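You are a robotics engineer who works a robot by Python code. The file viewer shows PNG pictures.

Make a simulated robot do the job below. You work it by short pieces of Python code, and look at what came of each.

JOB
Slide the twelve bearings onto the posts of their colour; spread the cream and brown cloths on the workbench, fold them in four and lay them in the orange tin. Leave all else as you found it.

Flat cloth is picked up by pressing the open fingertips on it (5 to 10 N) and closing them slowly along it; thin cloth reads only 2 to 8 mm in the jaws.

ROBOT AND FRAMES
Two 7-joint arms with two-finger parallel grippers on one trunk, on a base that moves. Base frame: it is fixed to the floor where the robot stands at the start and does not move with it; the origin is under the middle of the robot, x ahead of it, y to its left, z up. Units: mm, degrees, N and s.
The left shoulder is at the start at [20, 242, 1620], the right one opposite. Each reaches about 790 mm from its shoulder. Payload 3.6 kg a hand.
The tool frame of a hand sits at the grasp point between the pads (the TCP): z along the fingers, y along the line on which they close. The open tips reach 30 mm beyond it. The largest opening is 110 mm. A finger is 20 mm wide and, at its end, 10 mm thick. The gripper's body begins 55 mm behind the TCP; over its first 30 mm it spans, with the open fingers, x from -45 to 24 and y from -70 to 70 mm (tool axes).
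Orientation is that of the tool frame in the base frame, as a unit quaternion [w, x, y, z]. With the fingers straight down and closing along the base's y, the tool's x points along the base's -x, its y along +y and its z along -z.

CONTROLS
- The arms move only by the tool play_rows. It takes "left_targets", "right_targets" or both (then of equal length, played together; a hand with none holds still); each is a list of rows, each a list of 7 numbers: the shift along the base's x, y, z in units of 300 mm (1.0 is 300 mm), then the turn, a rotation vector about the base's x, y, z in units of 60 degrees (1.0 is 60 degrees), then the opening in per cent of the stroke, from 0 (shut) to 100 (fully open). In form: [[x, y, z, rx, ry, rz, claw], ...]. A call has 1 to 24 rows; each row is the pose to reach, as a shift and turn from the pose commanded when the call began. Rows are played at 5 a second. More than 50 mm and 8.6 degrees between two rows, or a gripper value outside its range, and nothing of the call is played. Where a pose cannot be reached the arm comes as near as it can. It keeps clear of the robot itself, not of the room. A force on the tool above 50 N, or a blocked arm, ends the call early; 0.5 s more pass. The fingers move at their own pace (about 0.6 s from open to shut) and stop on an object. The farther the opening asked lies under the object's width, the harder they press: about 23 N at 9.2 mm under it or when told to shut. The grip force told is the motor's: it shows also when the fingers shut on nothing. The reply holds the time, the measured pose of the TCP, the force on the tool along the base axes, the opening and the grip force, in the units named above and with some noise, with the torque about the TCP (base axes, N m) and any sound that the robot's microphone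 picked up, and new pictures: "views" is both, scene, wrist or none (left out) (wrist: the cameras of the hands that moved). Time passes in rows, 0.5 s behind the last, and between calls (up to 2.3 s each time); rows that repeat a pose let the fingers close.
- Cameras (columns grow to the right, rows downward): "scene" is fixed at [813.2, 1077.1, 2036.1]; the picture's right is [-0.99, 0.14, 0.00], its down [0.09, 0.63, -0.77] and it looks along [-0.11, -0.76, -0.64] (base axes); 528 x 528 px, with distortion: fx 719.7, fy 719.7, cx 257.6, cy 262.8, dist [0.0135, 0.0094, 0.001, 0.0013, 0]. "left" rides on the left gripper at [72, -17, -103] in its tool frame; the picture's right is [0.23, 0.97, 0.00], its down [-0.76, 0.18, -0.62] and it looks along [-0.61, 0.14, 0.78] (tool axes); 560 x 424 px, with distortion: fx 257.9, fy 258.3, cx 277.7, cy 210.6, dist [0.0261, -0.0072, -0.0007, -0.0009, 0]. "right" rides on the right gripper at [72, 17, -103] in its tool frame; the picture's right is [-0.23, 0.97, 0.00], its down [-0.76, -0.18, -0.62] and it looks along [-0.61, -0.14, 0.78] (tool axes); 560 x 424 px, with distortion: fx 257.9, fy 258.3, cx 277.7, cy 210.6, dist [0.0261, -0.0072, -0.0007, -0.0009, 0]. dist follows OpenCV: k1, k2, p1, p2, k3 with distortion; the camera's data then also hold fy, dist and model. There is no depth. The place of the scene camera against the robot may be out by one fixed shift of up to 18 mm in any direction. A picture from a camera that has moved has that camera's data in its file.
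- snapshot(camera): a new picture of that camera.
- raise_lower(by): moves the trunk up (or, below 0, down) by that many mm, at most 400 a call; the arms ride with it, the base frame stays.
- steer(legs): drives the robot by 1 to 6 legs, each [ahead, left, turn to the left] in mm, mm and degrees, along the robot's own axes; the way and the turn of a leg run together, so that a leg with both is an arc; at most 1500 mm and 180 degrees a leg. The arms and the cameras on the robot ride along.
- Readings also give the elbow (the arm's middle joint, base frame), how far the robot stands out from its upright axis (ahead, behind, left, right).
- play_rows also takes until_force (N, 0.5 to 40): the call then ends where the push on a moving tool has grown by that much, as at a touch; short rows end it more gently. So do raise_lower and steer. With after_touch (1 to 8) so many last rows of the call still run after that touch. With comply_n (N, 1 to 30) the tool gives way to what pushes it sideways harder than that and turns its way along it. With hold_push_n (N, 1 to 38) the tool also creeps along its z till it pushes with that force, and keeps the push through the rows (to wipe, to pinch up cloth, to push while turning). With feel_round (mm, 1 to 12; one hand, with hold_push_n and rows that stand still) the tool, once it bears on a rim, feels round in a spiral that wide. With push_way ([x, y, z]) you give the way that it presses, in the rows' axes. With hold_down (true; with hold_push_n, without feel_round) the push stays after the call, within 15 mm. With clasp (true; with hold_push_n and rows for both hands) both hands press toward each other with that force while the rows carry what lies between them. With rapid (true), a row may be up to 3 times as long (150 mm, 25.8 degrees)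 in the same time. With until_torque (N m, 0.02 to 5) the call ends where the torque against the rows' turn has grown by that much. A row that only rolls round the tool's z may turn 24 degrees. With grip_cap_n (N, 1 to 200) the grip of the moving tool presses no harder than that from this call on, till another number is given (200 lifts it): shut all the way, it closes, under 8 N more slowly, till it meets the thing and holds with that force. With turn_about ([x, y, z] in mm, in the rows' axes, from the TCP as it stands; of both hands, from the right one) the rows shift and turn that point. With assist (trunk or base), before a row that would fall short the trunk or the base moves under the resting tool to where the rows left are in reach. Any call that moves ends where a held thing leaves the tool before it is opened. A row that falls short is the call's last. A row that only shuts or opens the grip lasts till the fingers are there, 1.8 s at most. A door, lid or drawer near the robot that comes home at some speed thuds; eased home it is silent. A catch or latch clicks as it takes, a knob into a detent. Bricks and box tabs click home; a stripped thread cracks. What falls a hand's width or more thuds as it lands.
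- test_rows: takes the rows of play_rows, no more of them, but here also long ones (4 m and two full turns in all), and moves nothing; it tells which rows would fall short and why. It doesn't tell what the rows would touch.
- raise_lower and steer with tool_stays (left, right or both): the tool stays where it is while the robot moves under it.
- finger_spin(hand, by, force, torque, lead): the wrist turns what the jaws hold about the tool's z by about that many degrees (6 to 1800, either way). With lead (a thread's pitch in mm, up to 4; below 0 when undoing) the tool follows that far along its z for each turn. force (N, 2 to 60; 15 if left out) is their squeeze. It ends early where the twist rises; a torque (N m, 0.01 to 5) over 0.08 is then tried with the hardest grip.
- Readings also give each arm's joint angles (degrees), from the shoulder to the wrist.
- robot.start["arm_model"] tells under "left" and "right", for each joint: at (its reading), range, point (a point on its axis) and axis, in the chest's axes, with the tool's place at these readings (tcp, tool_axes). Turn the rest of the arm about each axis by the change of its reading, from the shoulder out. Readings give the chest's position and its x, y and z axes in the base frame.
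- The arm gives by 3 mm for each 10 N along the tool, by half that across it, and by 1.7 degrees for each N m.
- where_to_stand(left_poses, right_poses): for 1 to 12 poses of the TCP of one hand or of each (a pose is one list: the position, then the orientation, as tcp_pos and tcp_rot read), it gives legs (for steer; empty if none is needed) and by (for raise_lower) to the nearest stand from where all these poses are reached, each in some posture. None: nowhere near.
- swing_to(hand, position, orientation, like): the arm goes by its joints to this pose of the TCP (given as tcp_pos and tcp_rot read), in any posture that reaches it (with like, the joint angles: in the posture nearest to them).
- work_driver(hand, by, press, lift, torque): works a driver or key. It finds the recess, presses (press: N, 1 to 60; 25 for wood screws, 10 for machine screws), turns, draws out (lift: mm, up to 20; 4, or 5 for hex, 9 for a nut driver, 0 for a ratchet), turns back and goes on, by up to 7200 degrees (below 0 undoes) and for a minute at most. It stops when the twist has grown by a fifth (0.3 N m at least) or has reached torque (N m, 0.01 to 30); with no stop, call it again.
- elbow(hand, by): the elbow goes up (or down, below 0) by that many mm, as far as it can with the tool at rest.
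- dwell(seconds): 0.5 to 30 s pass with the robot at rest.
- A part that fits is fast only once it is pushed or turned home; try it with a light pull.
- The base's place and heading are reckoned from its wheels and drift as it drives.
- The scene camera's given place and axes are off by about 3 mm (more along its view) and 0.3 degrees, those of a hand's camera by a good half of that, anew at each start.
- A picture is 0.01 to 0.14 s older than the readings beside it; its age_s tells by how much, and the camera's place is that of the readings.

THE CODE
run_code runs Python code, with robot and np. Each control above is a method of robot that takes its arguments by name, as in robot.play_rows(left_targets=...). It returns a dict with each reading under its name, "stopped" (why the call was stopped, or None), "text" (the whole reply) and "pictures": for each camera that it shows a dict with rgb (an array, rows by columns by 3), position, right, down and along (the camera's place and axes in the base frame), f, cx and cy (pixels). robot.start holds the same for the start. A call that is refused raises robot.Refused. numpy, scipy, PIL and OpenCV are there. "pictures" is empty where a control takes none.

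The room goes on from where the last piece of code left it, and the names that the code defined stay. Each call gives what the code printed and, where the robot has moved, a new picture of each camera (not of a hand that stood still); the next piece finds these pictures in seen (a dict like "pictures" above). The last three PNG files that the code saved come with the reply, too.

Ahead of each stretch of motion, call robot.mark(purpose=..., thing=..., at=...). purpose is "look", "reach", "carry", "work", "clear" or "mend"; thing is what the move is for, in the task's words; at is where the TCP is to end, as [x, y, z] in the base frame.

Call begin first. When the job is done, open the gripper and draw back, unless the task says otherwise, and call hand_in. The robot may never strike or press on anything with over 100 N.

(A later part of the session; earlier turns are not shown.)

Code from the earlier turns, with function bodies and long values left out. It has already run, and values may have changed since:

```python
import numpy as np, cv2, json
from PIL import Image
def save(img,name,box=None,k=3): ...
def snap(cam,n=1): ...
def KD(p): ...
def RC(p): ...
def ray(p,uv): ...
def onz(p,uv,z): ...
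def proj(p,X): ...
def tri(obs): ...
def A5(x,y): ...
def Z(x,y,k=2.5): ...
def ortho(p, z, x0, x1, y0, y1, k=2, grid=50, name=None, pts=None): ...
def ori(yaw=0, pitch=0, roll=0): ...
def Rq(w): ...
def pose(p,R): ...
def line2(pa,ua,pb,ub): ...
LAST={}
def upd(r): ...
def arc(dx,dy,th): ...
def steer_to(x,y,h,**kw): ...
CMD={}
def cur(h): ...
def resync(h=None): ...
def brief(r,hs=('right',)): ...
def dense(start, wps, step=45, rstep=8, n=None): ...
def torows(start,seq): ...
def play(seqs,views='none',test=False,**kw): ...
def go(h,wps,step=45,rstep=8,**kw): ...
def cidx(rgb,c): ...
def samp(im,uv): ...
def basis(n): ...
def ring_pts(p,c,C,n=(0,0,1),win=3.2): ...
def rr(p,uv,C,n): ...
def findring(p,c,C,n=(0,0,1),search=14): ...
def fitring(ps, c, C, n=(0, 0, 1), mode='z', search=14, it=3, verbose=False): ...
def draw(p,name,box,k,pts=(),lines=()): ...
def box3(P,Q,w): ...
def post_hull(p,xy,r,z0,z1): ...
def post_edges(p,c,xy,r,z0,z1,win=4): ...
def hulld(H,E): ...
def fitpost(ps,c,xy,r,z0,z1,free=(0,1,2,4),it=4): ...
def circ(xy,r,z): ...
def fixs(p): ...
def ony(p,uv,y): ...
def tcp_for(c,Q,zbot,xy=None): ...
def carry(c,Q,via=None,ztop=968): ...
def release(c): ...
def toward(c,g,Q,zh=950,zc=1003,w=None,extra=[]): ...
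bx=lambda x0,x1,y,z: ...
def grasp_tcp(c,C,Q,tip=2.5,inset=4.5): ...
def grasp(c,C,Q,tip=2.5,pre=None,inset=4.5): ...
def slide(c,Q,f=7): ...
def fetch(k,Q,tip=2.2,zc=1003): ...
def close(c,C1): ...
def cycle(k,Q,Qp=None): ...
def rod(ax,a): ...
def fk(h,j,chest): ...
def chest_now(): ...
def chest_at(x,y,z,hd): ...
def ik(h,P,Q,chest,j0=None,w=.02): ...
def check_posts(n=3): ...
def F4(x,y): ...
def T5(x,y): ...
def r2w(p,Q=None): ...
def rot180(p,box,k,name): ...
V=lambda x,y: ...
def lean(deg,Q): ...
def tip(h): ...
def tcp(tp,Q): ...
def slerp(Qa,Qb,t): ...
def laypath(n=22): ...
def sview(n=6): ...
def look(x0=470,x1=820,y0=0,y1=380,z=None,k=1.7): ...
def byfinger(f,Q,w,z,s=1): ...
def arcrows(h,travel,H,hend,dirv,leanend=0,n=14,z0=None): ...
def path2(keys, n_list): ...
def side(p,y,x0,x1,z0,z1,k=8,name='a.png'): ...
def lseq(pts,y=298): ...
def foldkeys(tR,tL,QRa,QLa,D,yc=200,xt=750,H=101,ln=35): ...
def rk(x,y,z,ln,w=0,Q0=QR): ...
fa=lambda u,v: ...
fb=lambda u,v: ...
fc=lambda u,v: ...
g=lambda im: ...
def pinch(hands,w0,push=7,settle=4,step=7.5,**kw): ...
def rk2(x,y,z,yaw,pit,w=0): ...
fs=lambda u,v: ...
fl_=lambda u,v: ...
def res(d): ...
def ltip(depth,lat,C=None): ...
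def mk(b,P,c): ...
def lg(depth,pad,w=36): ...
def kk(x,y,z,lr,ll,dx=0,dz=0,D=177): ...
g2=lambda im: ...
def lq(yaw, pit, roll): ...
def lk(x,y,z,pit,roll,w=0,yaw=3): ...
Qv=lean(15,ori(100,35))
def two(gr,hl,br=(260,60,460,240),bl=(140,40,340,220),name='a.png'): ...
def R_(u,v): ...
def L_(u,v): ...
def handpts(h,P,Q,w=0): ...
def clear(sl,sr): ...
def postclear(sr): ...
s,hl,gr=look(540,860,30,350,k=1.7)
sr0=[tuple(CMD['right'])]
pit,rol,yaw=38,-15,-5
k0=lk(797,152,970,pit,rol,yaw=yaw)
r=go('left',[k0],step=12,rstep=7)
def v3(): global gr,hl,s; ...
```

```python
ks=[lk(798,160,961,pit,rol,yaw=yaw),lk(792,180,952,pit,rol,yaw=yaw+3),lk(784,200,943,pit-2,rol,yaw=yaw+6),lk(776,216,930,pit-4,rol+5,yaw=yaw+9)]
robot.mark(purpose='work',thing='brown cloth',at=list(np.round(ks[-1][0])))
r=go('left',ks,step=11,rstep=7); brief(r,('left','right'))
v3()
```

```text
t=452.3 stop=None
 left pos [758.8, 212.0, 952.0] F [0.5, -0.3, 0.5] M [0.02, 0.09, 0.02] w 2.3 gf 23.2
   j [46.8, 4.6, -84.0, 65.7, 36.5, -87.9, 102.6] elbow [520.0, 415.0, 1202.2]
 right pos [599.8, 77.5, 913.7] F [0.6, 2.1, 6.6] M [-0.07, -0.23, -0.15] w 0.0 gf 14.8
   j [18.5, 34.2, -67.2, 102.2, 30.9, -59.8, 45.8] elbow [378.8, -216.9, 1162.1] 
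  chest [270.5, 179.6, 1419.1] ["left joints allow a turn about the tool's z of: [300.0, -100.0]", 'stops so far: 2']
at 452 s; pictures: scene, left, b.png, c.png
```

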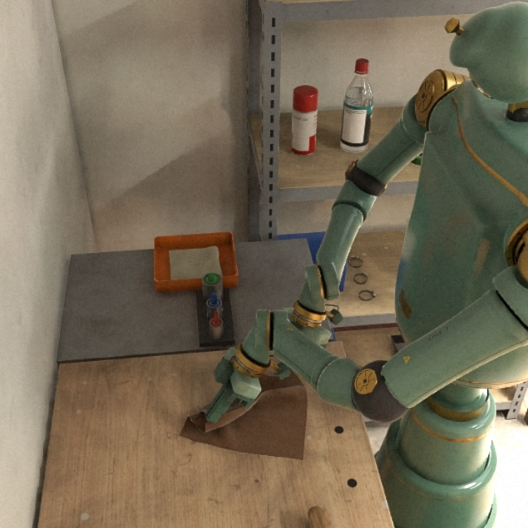

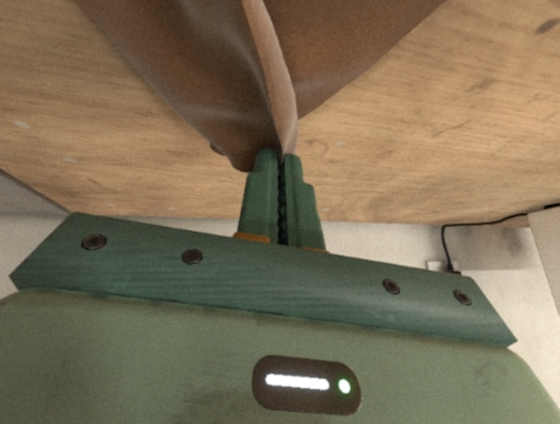

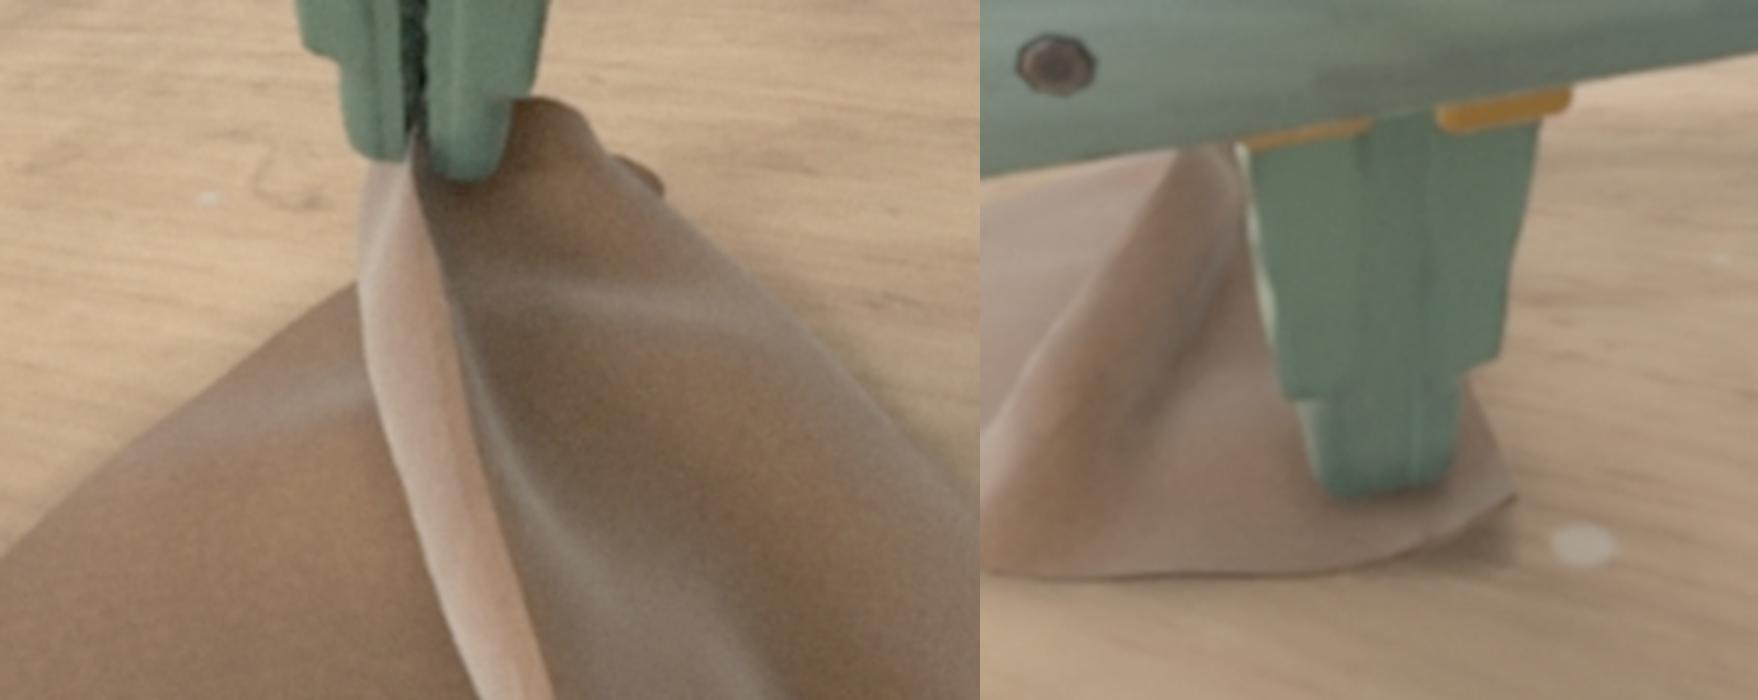

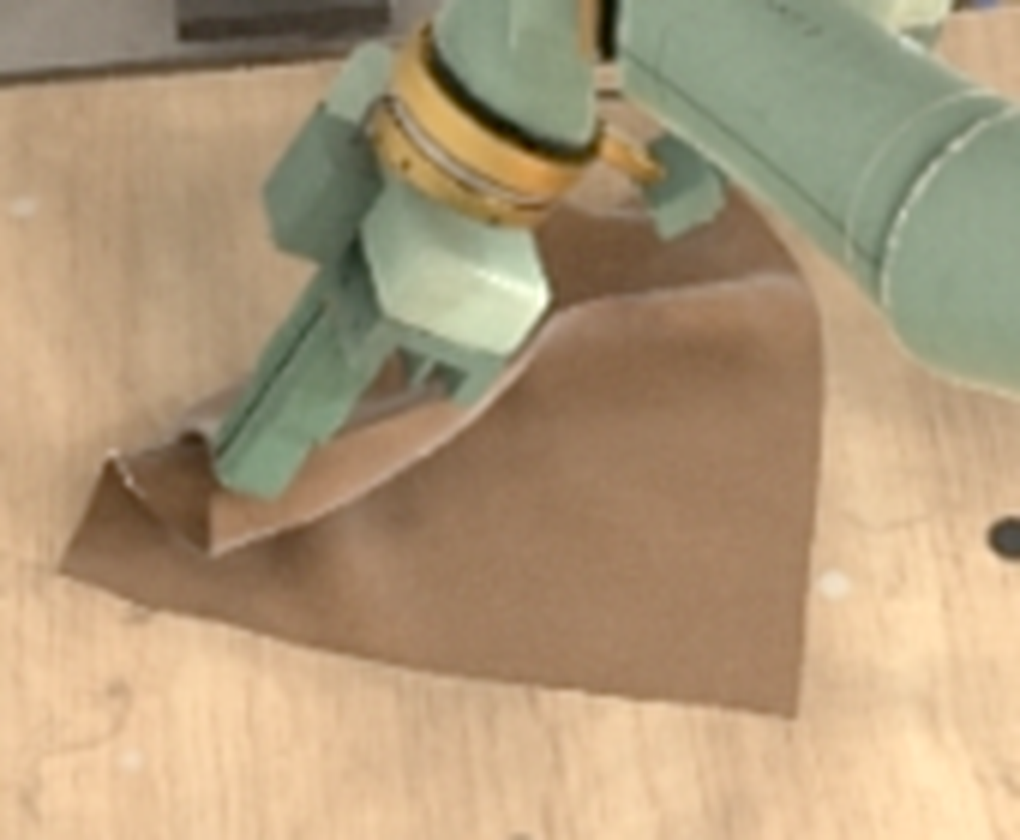

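```python
Qv2=lean(15,ori(85,35))
robot.mark(purpose='reach',thing='brown cloth',at=[815,85,965])
resync('right'); CMD['right'][2]=0
sr=dense(CMD['right'],[(CMD['right'][0]+[-2,-6,25],None,0),((630,45,985),ori(45,30),0),((725,45,1000),slerp(ori(45,30),Qv2,.55),0),((815,85,965),Qv2,0)],step=42)
print(clear([tuple(CMD['left'])],sr),postclear(sr))
t=play({'right':sr},test=True)
if 'every row' in t['text'] and postclear(sr)>30:
    r=play({'right':sr}); brief(r,('right',))
    s,hl,gr=look(540,880,30,350,k=1.6)
    Image.fromarray(g(gr['rgb'])).crop((250,70,530,250)).resize((1400,900),Image.LANCZOS).rotate(180).save('b.png')
```

```text
[44. 50. 63. 58. 55. 57. 57. 44. 31. 30.] 17
TEST 10 every row is in reach
at 452 s; pictures: scene
```

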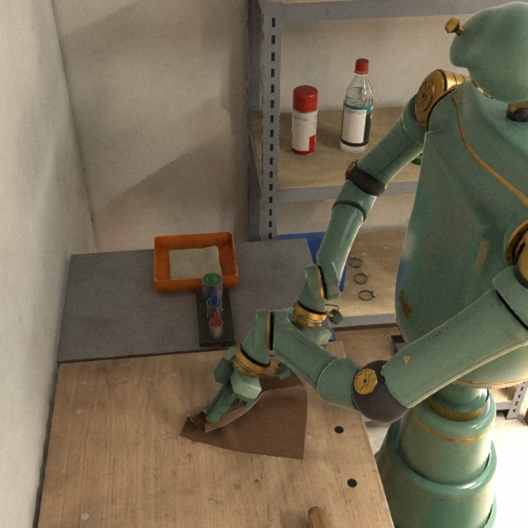

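```python
robot.mark(purpose='reach',thing='brown cloth',at=[820,55,985])
sr=dense(CMD['right'],[(CMD['right'][0]+[-2,-6,25],None,0),((630,40,990),ori(45,30),0),((725,30,1010),slerp(ori(45,30),Qv,.55),0),((820,55,985),Qv,0)],step=42)
print(clear([tuple(CMD['left'])],sr),postclear(sr))
t=play({'right':sr},test=True)
if 'every row' in t['text'] and postclear(sr)>30:
    r=play({'right':sr}); brief(r,('right',))
    s,hl,gr=look(540,880,30,350,k=1.6)
    Image.fromarray(g(gr['rgb'])).crop((250,70,530,250)).resize((1400,900),Image.LANCZOS).rotate(180).save('b.png')
```

```text
[44. 53. 64. 62. 65. 70. 76. 72. 69. 67. 71.] 46
TEST 11 every row is in reach
t=454.9 stop=None
 right pos [819.1, 55.5, 981.9] F [-0.9, 1.8, -1.2] M [-0.1, -0.12, -0.15] w 0.0 gf 14.4
   j [53.6, 16.4, -63.9, 41.6, 109.2, -66.7, -80.6] elbow [537.9, -128.0, 1243.1] 
  chest [271.5, 179.9, 1419.2] ["right joints allow a turn about the tool's z of: [260.0, -90.0]", 'stops so far: 2']
at 455 s; pictures: scene, right, a.png, b.png
```

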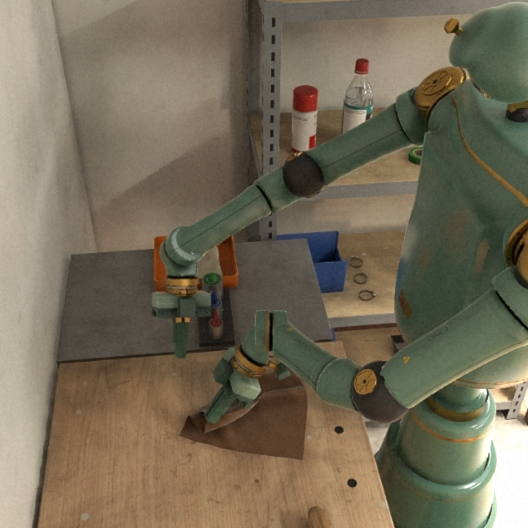

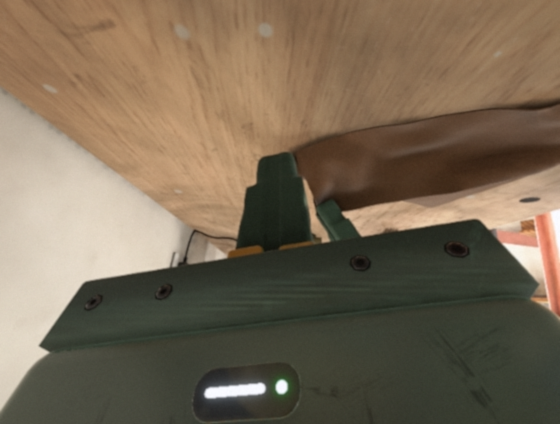

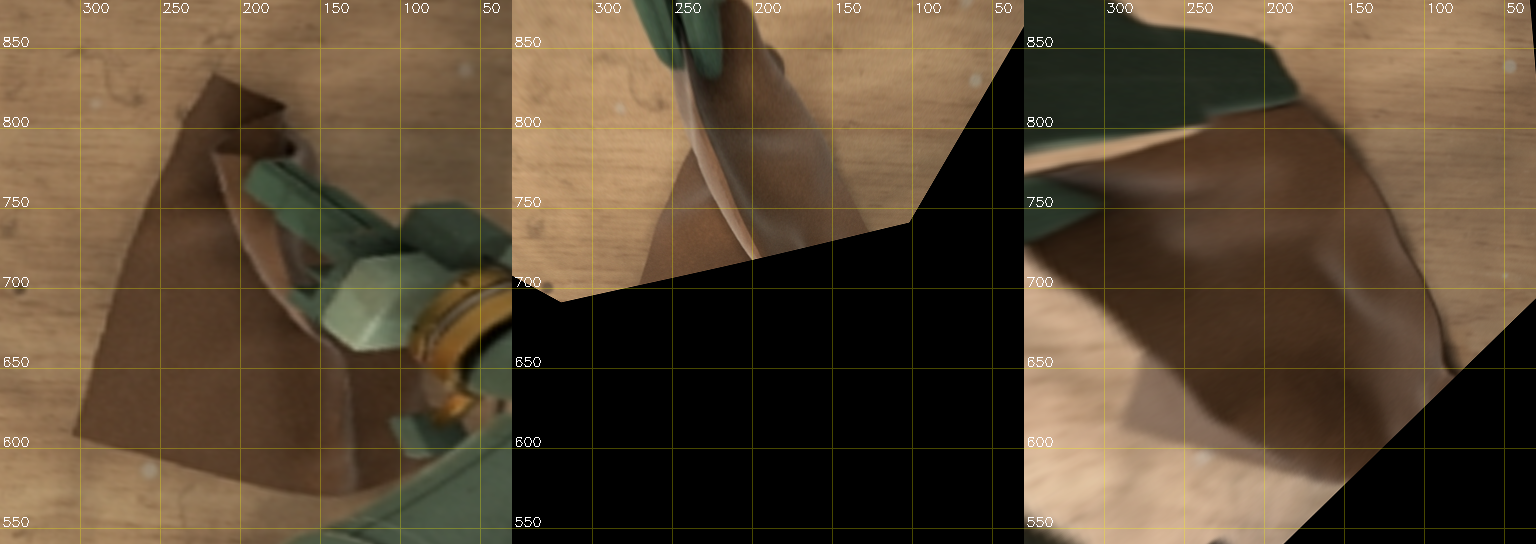

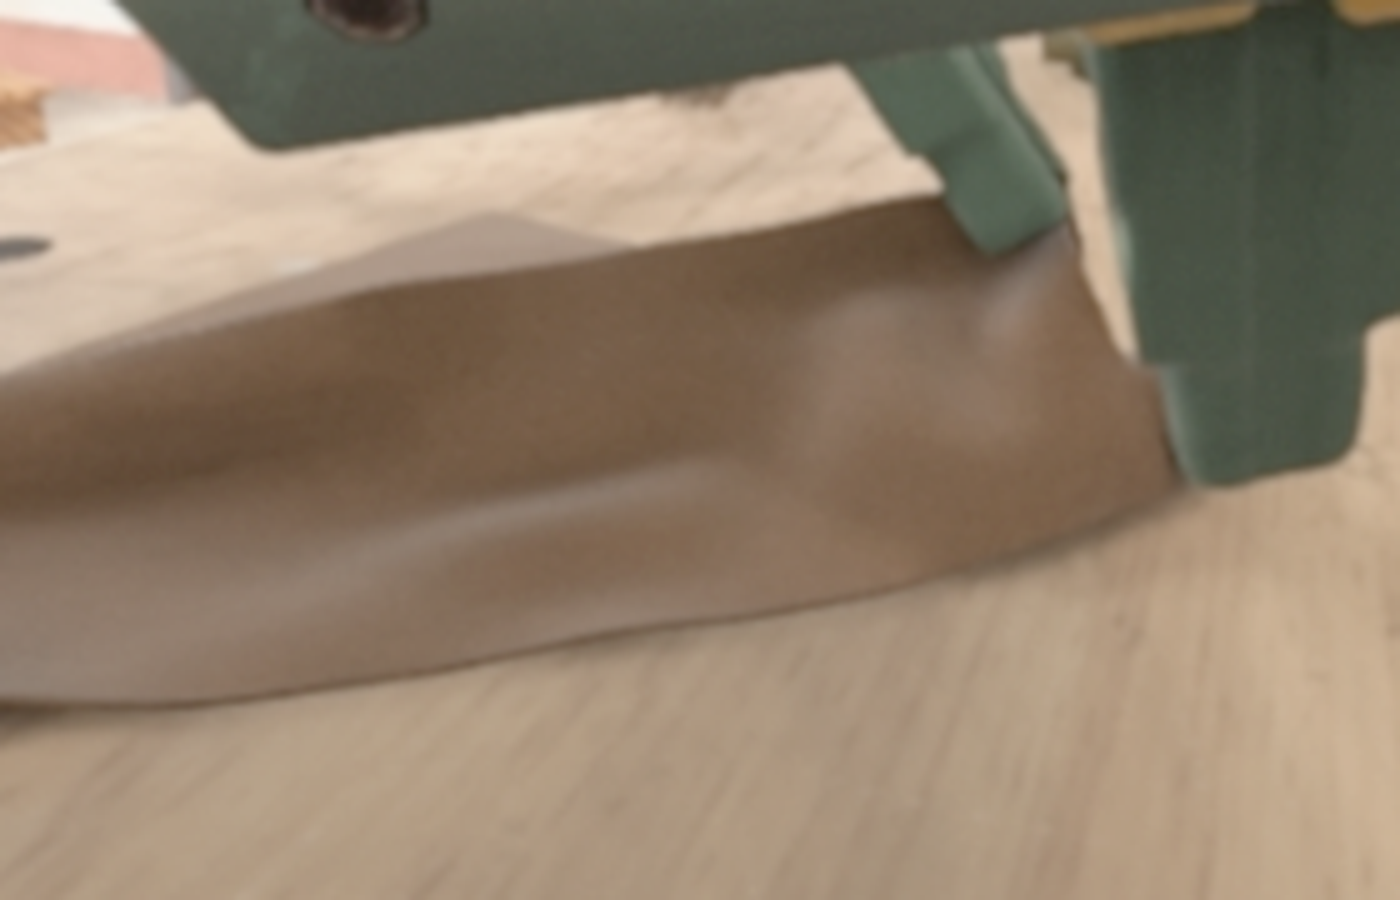

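```python
gr=snap('right',14)
im=gr['rgb'].astype(float); bl=cv2.GaussianBlur(im,(0,0),1.5); sh=np.clip(im+1.5*(im-bl),0,255)
sh=(255*np.clip((sh-15)/110,0,1)**.9).astype(np.uint8)
Image.fromarray(sh).crop((280,125,380,215)).resize((1100,990),Image.LANCZOS).rotate(180).save('a.png')
s=sview(12)
im=s['rgb'].astype(float); bl=cv2.GaussianBlur(im,(0,0),1.2); sh=np.clip(im+1.0*(im-bl),0,255).astype(np.uint8)
Image.fromarray(g2(sh)).crop((175,392,235,447)).resize((1080,990),Image.LANCZOS).save('b.png')
hl=snap('left',8)
Image.fromarray(g2(hl['rgb'])).crop((160,90,300,190)).resize((1120,800),Image.LANCZOS).rotate(180).save('c.png')
```

```text
at 455 s; pictures: a.png, b.png, c.png
```

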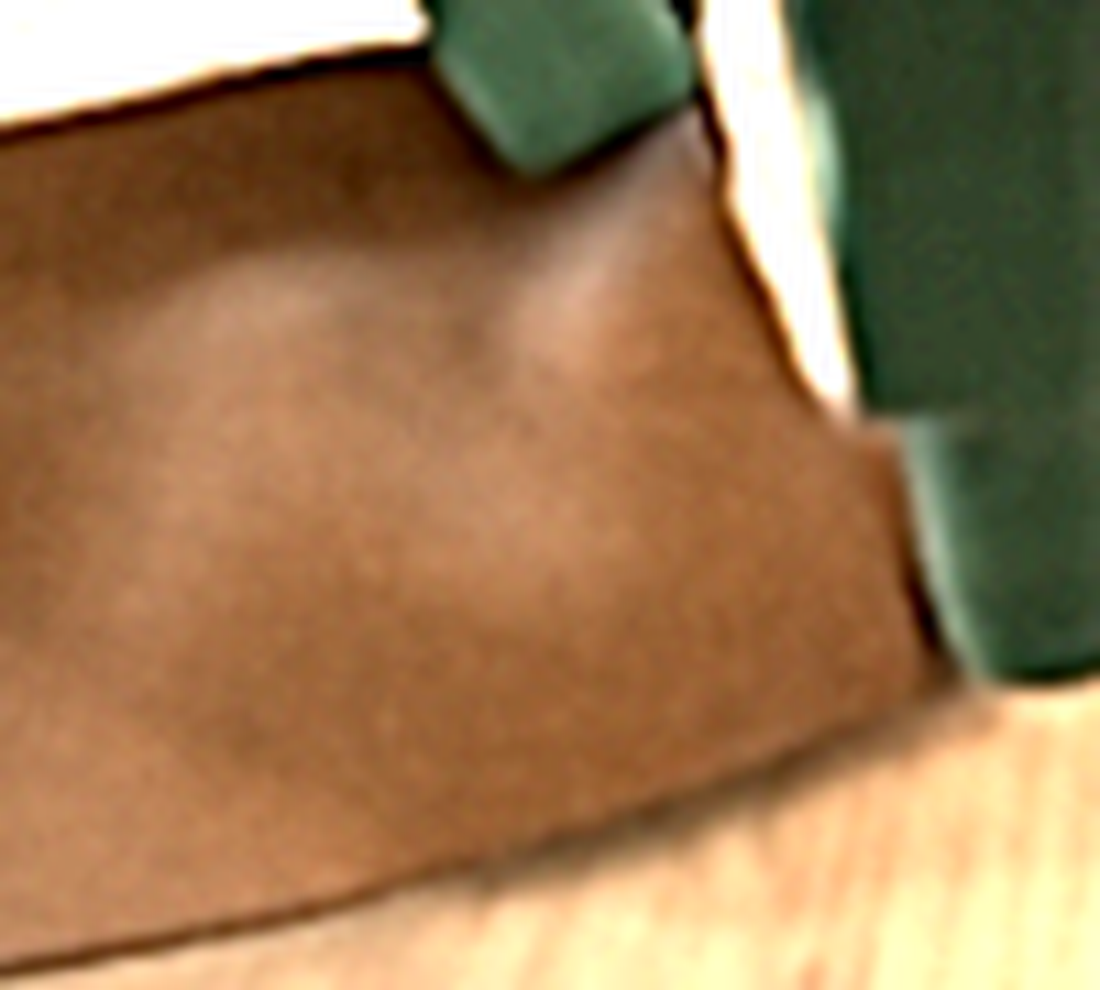

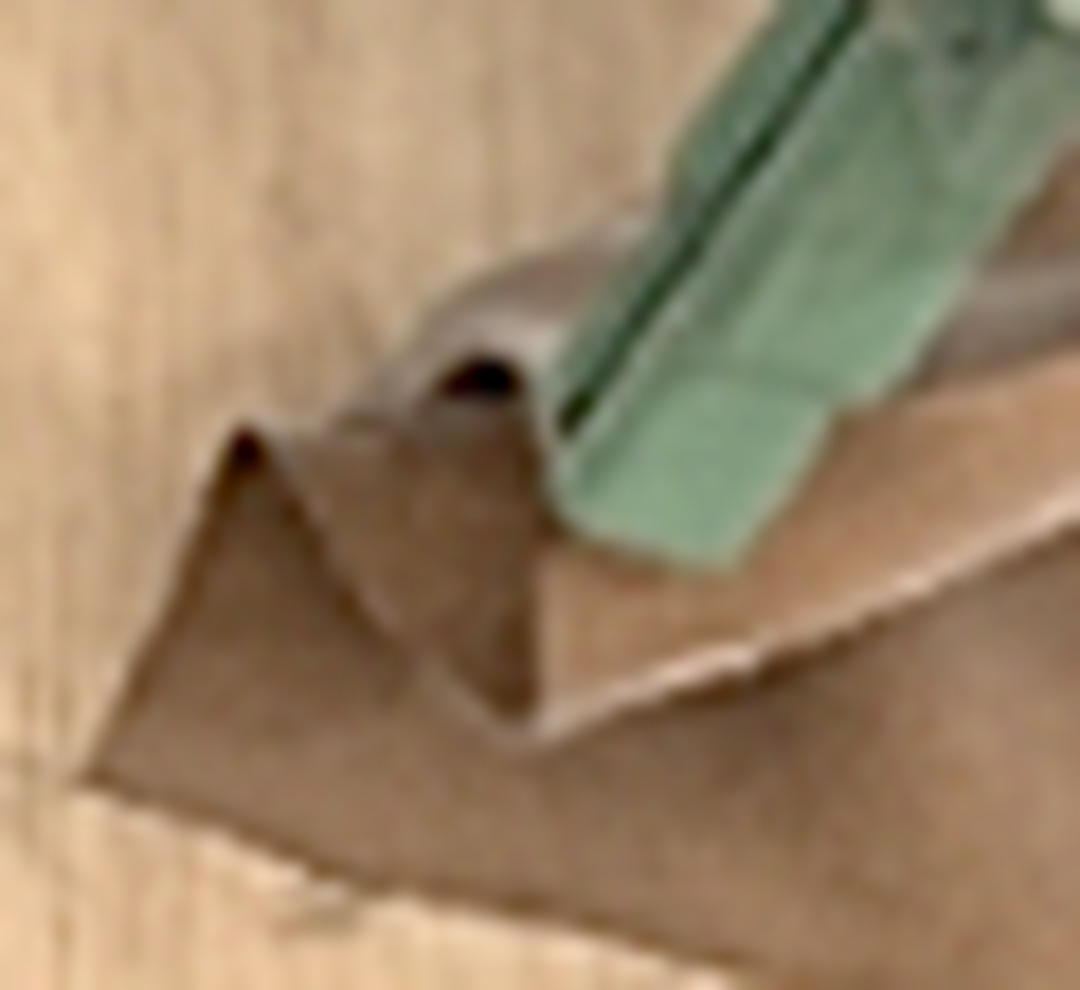

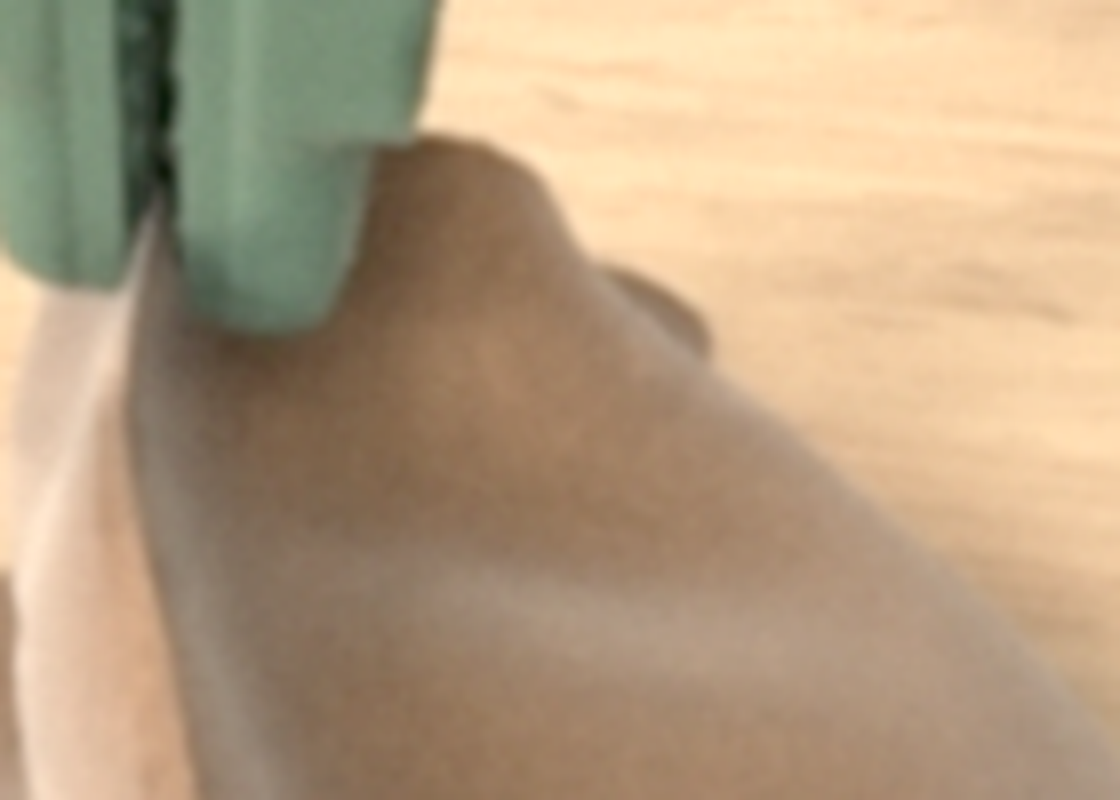

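```python
ks=[lk(770,232,926,32,-8,yaw=8),lk(764,244,916,30,-4,yaw=12),lk(760,250,904,28,0,yaw=15)]
robot.mark(purpose='work',thing='brown cloth',at=list(np.round(ks[-1][0])))
r=go('left',ks,step=10,rstep=7); brief(r,('left',))
s,hl,gr=look(540,880,30,350,k=1.6)
two(gr,hl,br=(270,100,430,244),bl=(110,20,380,263),name='b.png')
Image.fromarray(g2(s['rgb'])).crop((170,370,280,470)).resize((990,900),Image.LANCZOS).save('c.png')
```

```text
t=456.6 stop=None
 left pos [746.9, 248.1, 928.1] F [0.5, -0.3, 0.6] M [0.03, 0.09, 0.02] w 2.3 gf 23.5
   j [43.7, 11.1, -79.5, 69.0, 40.6, -82.5, 108.0] elbow [509.0, 450.1, 1193.9] 
  chest [271.0, 179.6, 1419.8] ["left joints allow a turn about the tool's z of: [310.0, -100.0]", 'stops so far: 2']
at 457 s; pictures: scene, left, a.png, b.png, c.png
```

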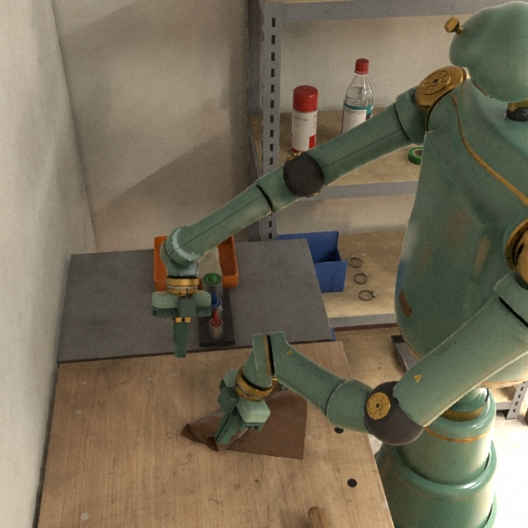

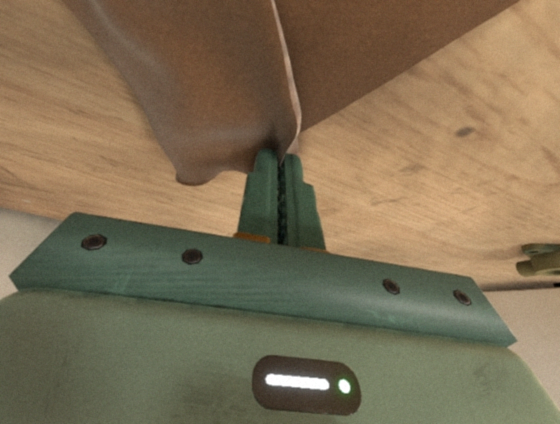

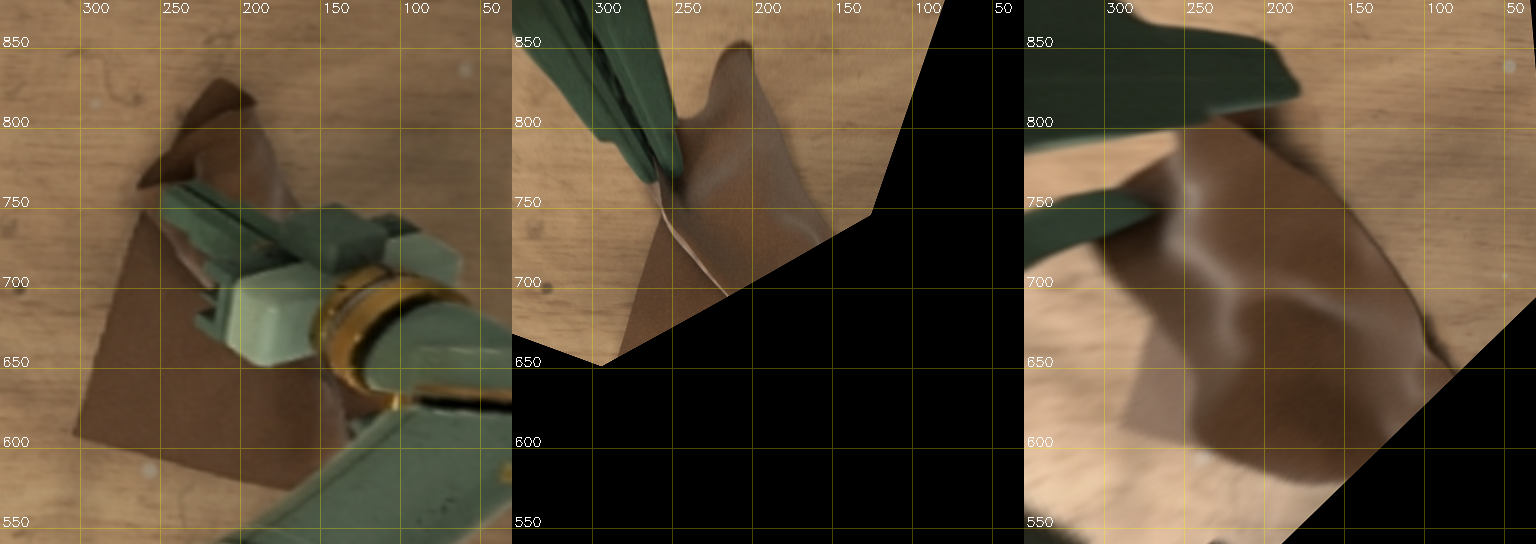

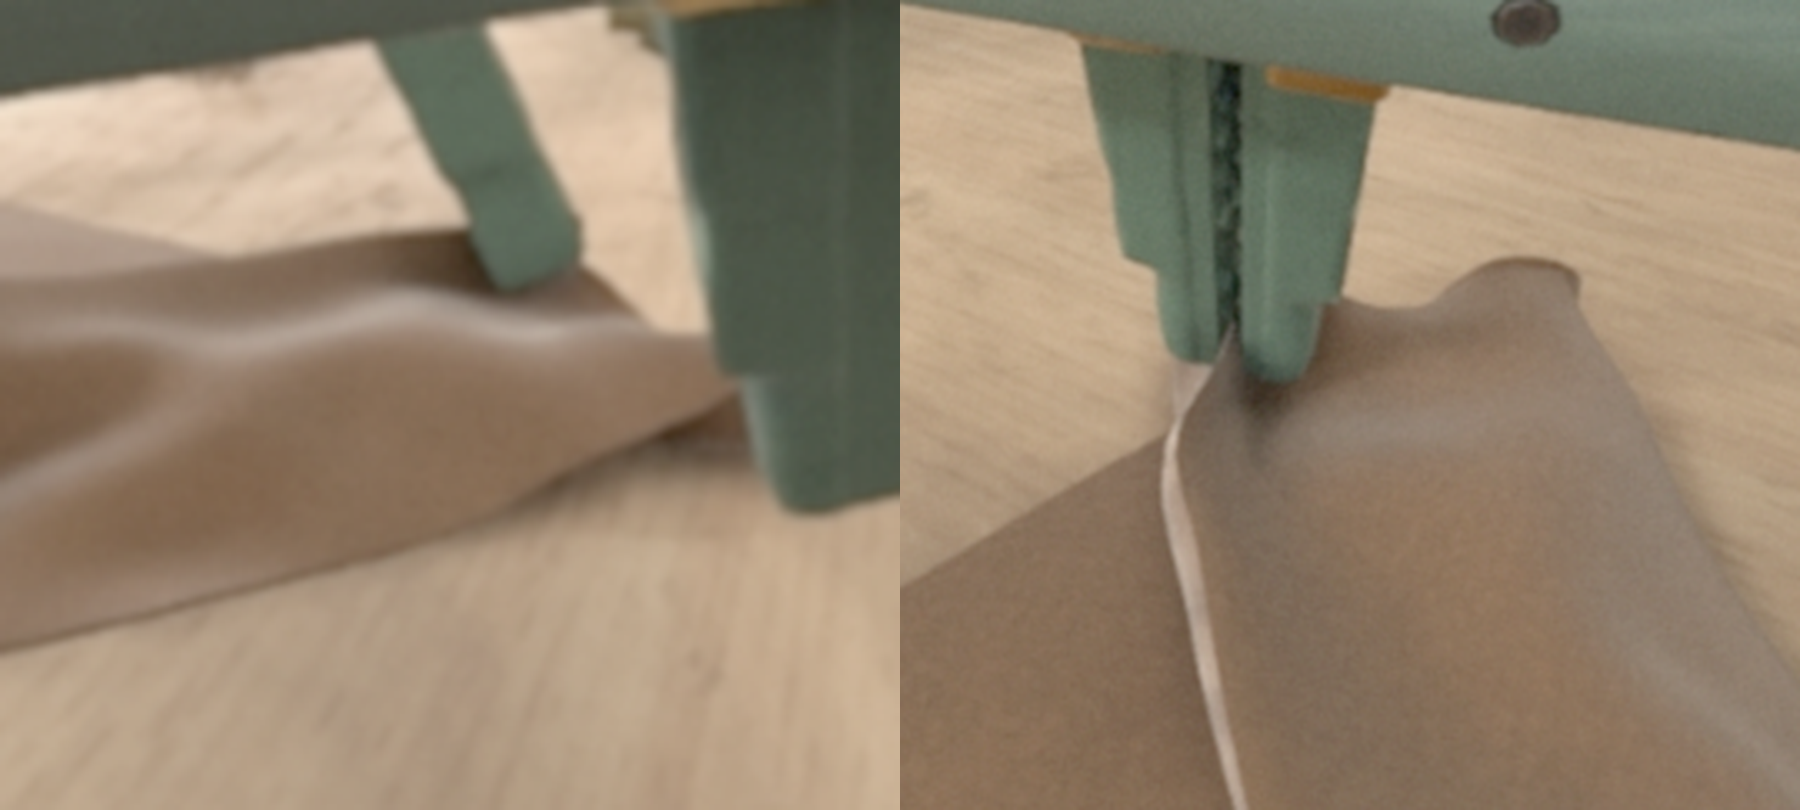

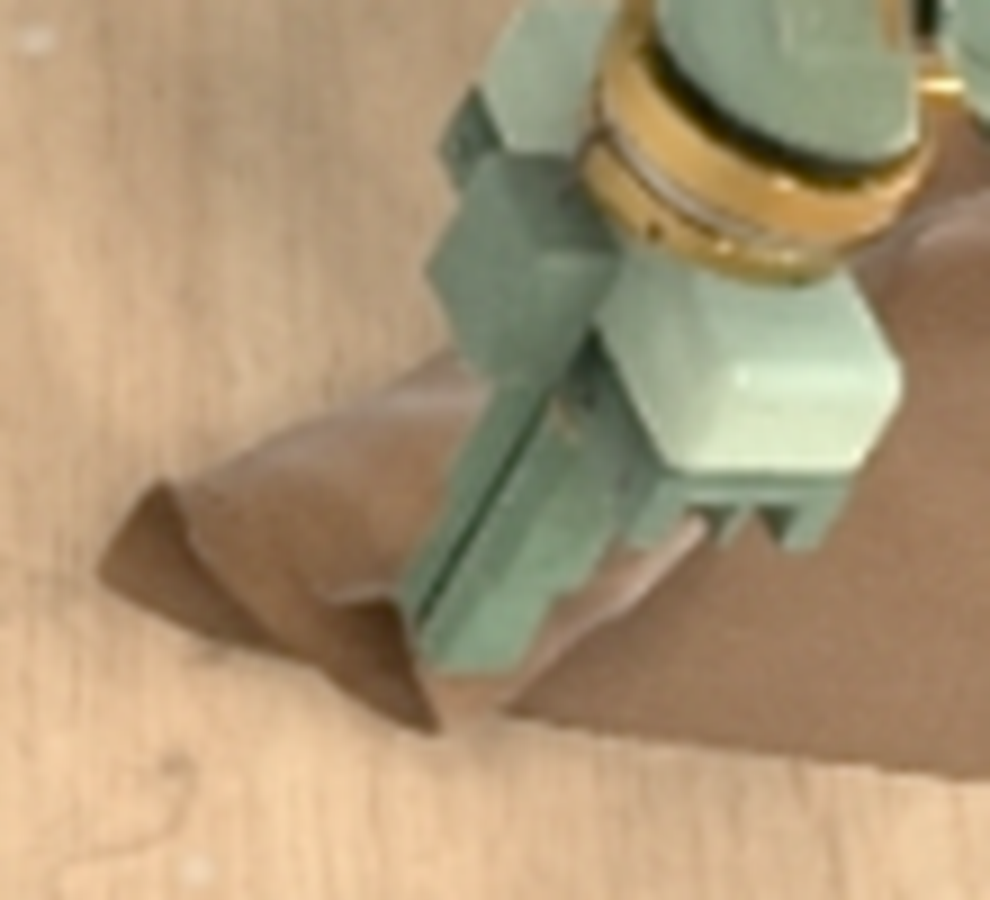

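```python
kL=lk(770,222,903,27,14,yaw=14)
Qp=lean(18,ori(90,28))
kR=(tcp((812,125,935),Qp),Qp,0)
sl=dense(CMD['left'],[kL],step=8,rstep=5); sr=dense(CMD['right'],[kR],step=20)
print(clear(sl,sr),postclear(sr)); t=play({'left':sl,'right':sr},test=True)
if 'every row' in t['text'] and postclear(sr)>25 and clear(sl,sr).min()>20:
    robot.mark(purpose='work',thing='brown cloth',at=list(np.round(kL[0])))
    r=play({'left':sl,'right':sr}); brief(r,('left','right'))
    s,hl,gr=look(540,880,30,350,k=1.6)
    two(gr,hl,br=(250,90,450,270),bl=(110,20,380,263),name='b.png')
    Image.fromarray(g2(s['rgb'])).crop((170,370,280,470)).resize((990,900),Image.LANCZOS).save('c.png')
```

```text
[99. 77. 55. 36.] 31
TEST 4 every row is in reach
t=457.9 stop=None
 left pos [757.5, 227.2, 927.4] F [0.6, 0.0, 0.5] M [0.05, 0.08, 0.0] w 2.3 gf 23.0
   j [43.5, 13.4, -76.7, 68.7, 42.7, -65.7, 100.7] elbow [508.1, 462.9, 1195.0]
 right pos [803.0, 111.0, 957.3] F [-1.2, 1.6, -1.0] M [-0.09, -0.19, -0.18] w 0.0 gf 14.0
   j [50.5, 16.0, -73.4, 55.1, 84.8, -48.8, -52.8] elbow [526.0, -123.9, 1226.1] 
  chest [270.9, 179.6, 1419.8] ["left joints allow a turn about the tool's z of: [310.0, -100.0]", "right joints allow a turn about the tool's z of: [220.0, -120.0]", 'stops so far: 2']
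at 458 s; pictures: scene, right, left, a.png, b.png, c.png
```

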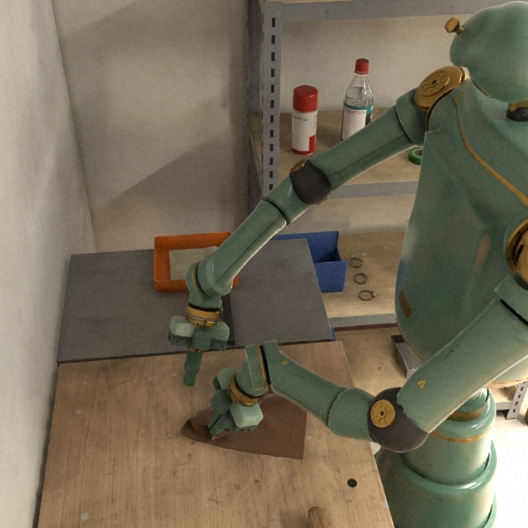

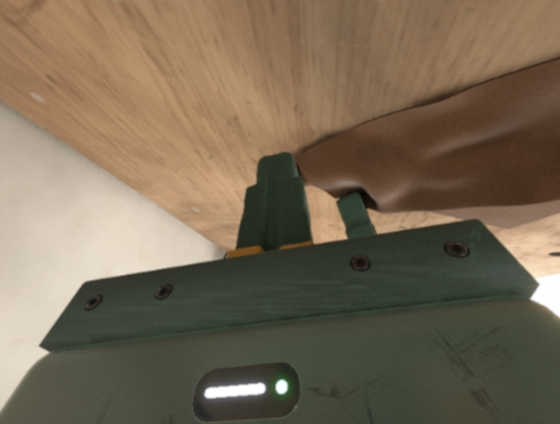

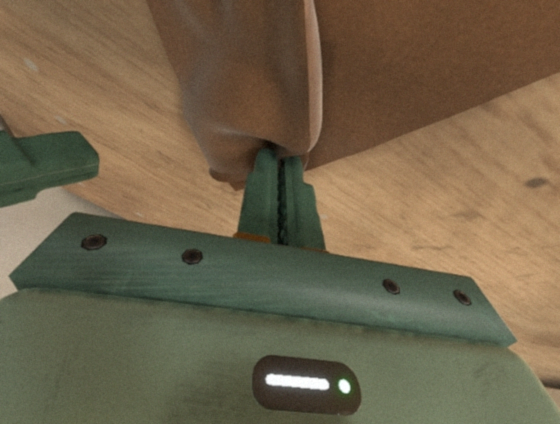

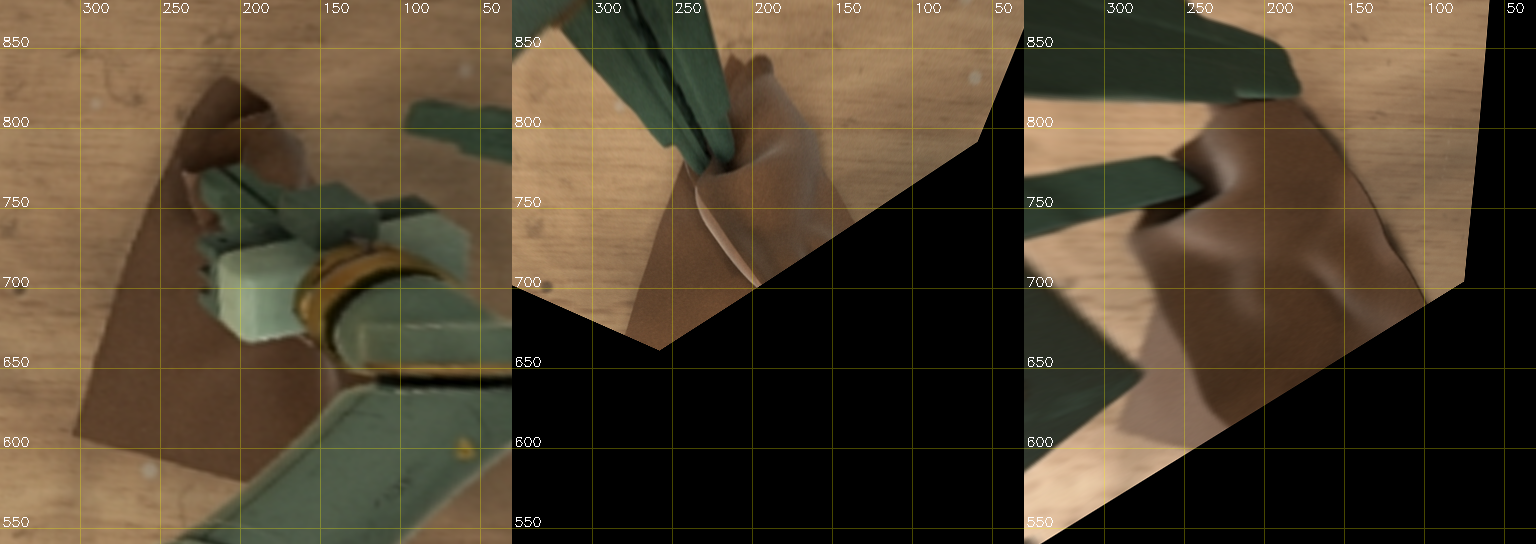

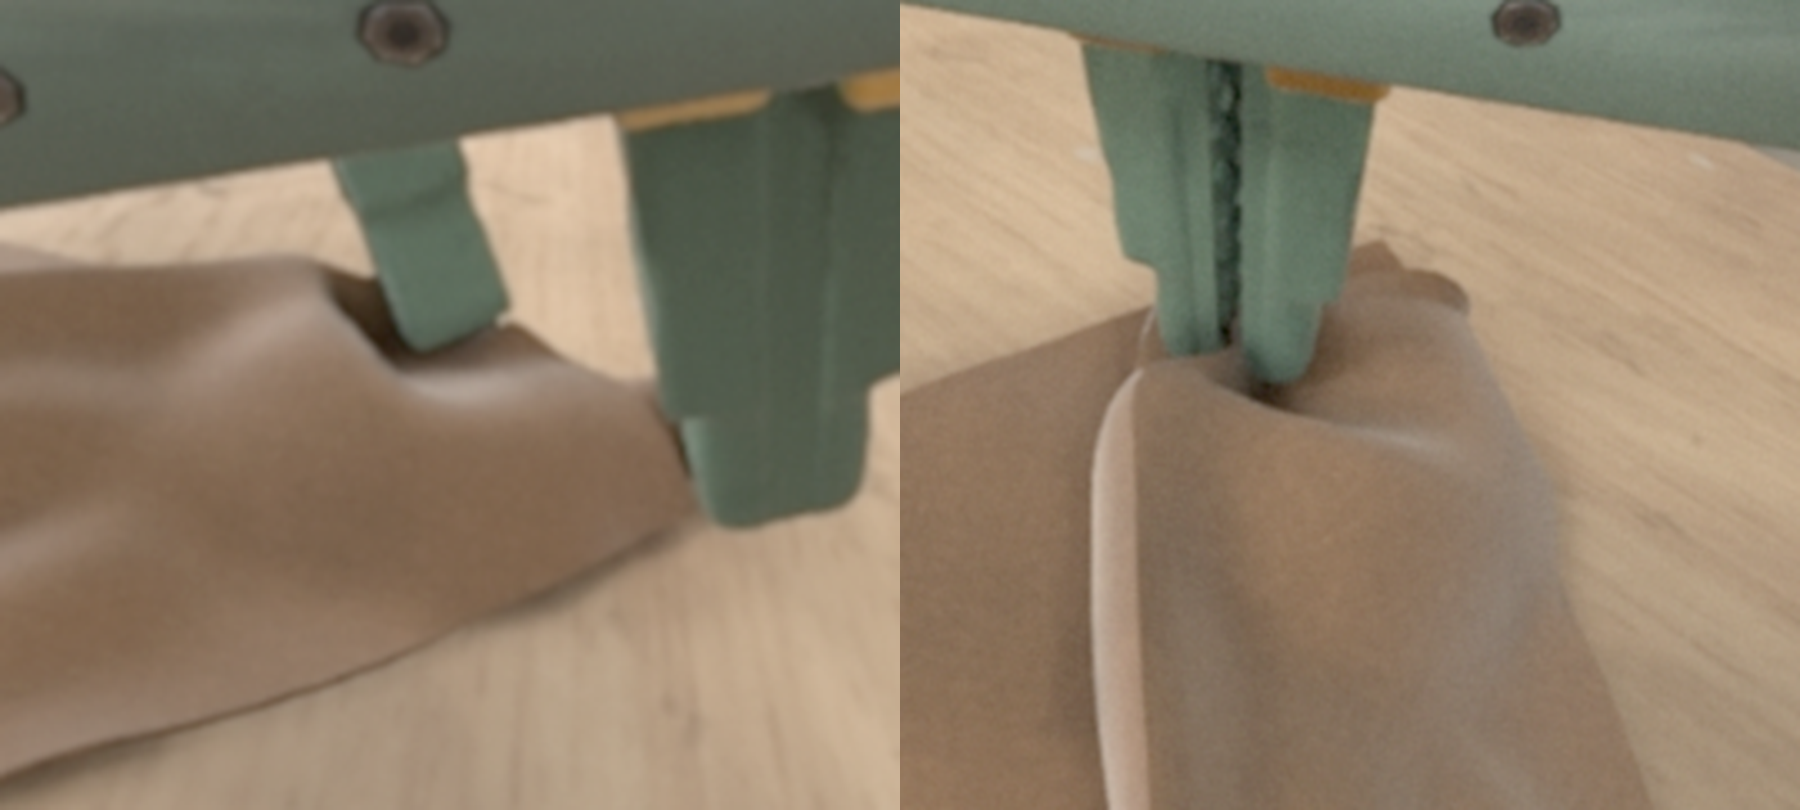

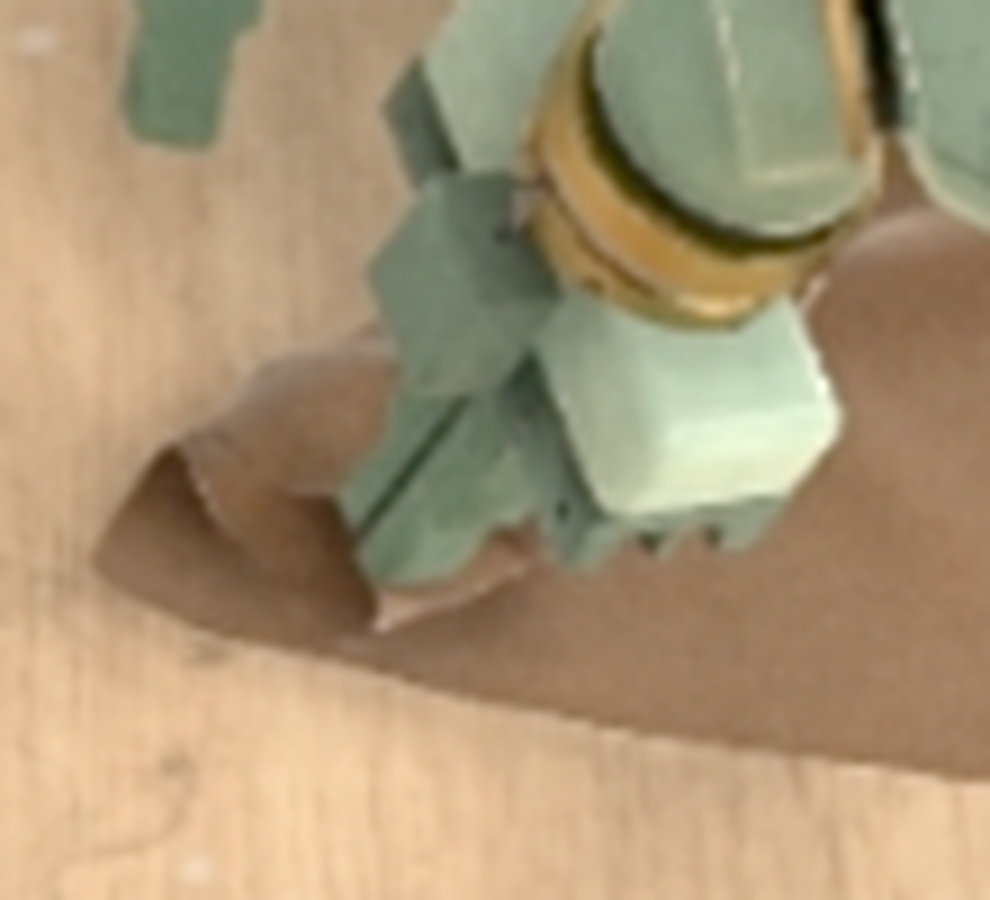

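```python
def lowpt(Q,w=0):
    # offset from the tip centre to the lowest corner(s) of the shut fingertips
    c=Q.apply([[sx*10,sy*(10+w/2),0] for sx in(-1,1) for sy in(-1,1)]); zz=c[:,2]; m=zz<zz.min()+1.5
    return c[m].mean(0)
def ck(x,y,z,Q,w=0):  # key by contact point
    return (tcp(np.array([x,y,z])-lowpt(Q),Q),Q,w)
print(lowpt(Qp))
P,Q,_=CMD['left']; yax=Q.apply([0,1,0]); zax=Q.apply([0,0,1])
Qw=lq(-10,32,20)
sl=[(P+yax*7,Q,20),(P+yax*8,Q,22),(P+yax*8-zax*15,Q,22),(P+yax*10-zax*35,Q,22)]
sl+=dense(sl[-1],[(tcp((790,310,965),Qw),Qw,22)],step=30)
kR=ck(779,159,903,Qp)
sr=[tuple(CMD['right'])]*4+dense(CMD['right'],[kR],step=14)
print(clear(sl,sr),postclear(sr)); t=play({'left':sl,'right':sr},test=True)
if 'every row' in t['text'] and postclear(sr)>25 and clear(sl,sr).min()>15:
    robot.mark(purpose='clear',thing='brown cloth',at=list(np.round(sl[-1][0])))
    r=play({'left':sl,'right':sr}); brief(r,('left','right'))
    s,hl,gr=look(540,880,30,350,k=1.6)
    two(gr,hl,br=(230,70,430,250),bl=(110,0,380,243),name='b.png')
    Image.fromarray(g2(s['rgb'])).crop((170,370,280,470)).resize((990,900),Image.LANCZOS).save('c.png')
```

```text
[-8.06 -8.83 -7.56]
[ 42.  43.  43.  47.  65.  82. 101. 120.] 32
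TEST 8 every row is in reach
t=459.9 stop=None
 left pos [775.0, 324.0, 985.1] F [0.8, -0.3, 0.5] M [0.05, 0.1, -0.01] w 22.2 gf 0.1
   j [48.0, 37.9, -80.7, 85.8, 48.0, -38.4, 69.2] elbow [491.1, 588.0, 1242.9]
 right pos [778.2, 154.2, 932.8] F [-1.0, 1.7, -0.7] M [-0.13, -0.16, -0.18] w 0.0 gf 14.9
   j [48.8, 11.5, -77.6, 53.9, 78.7, -44.0, -47.3] elbow [522.0, -99.0, 1214.9] 
  chest [271.0, 180.1, 1419.9] ["left joints allow a turn about the tool's z of: [330.0, -160.0]", "right joints allow a turn about the tool's z of: [230.0, -120.0]", 'stops so far: 2']
at 460 s; pictures: scene, right, left, a.png, b.png, c.png
```

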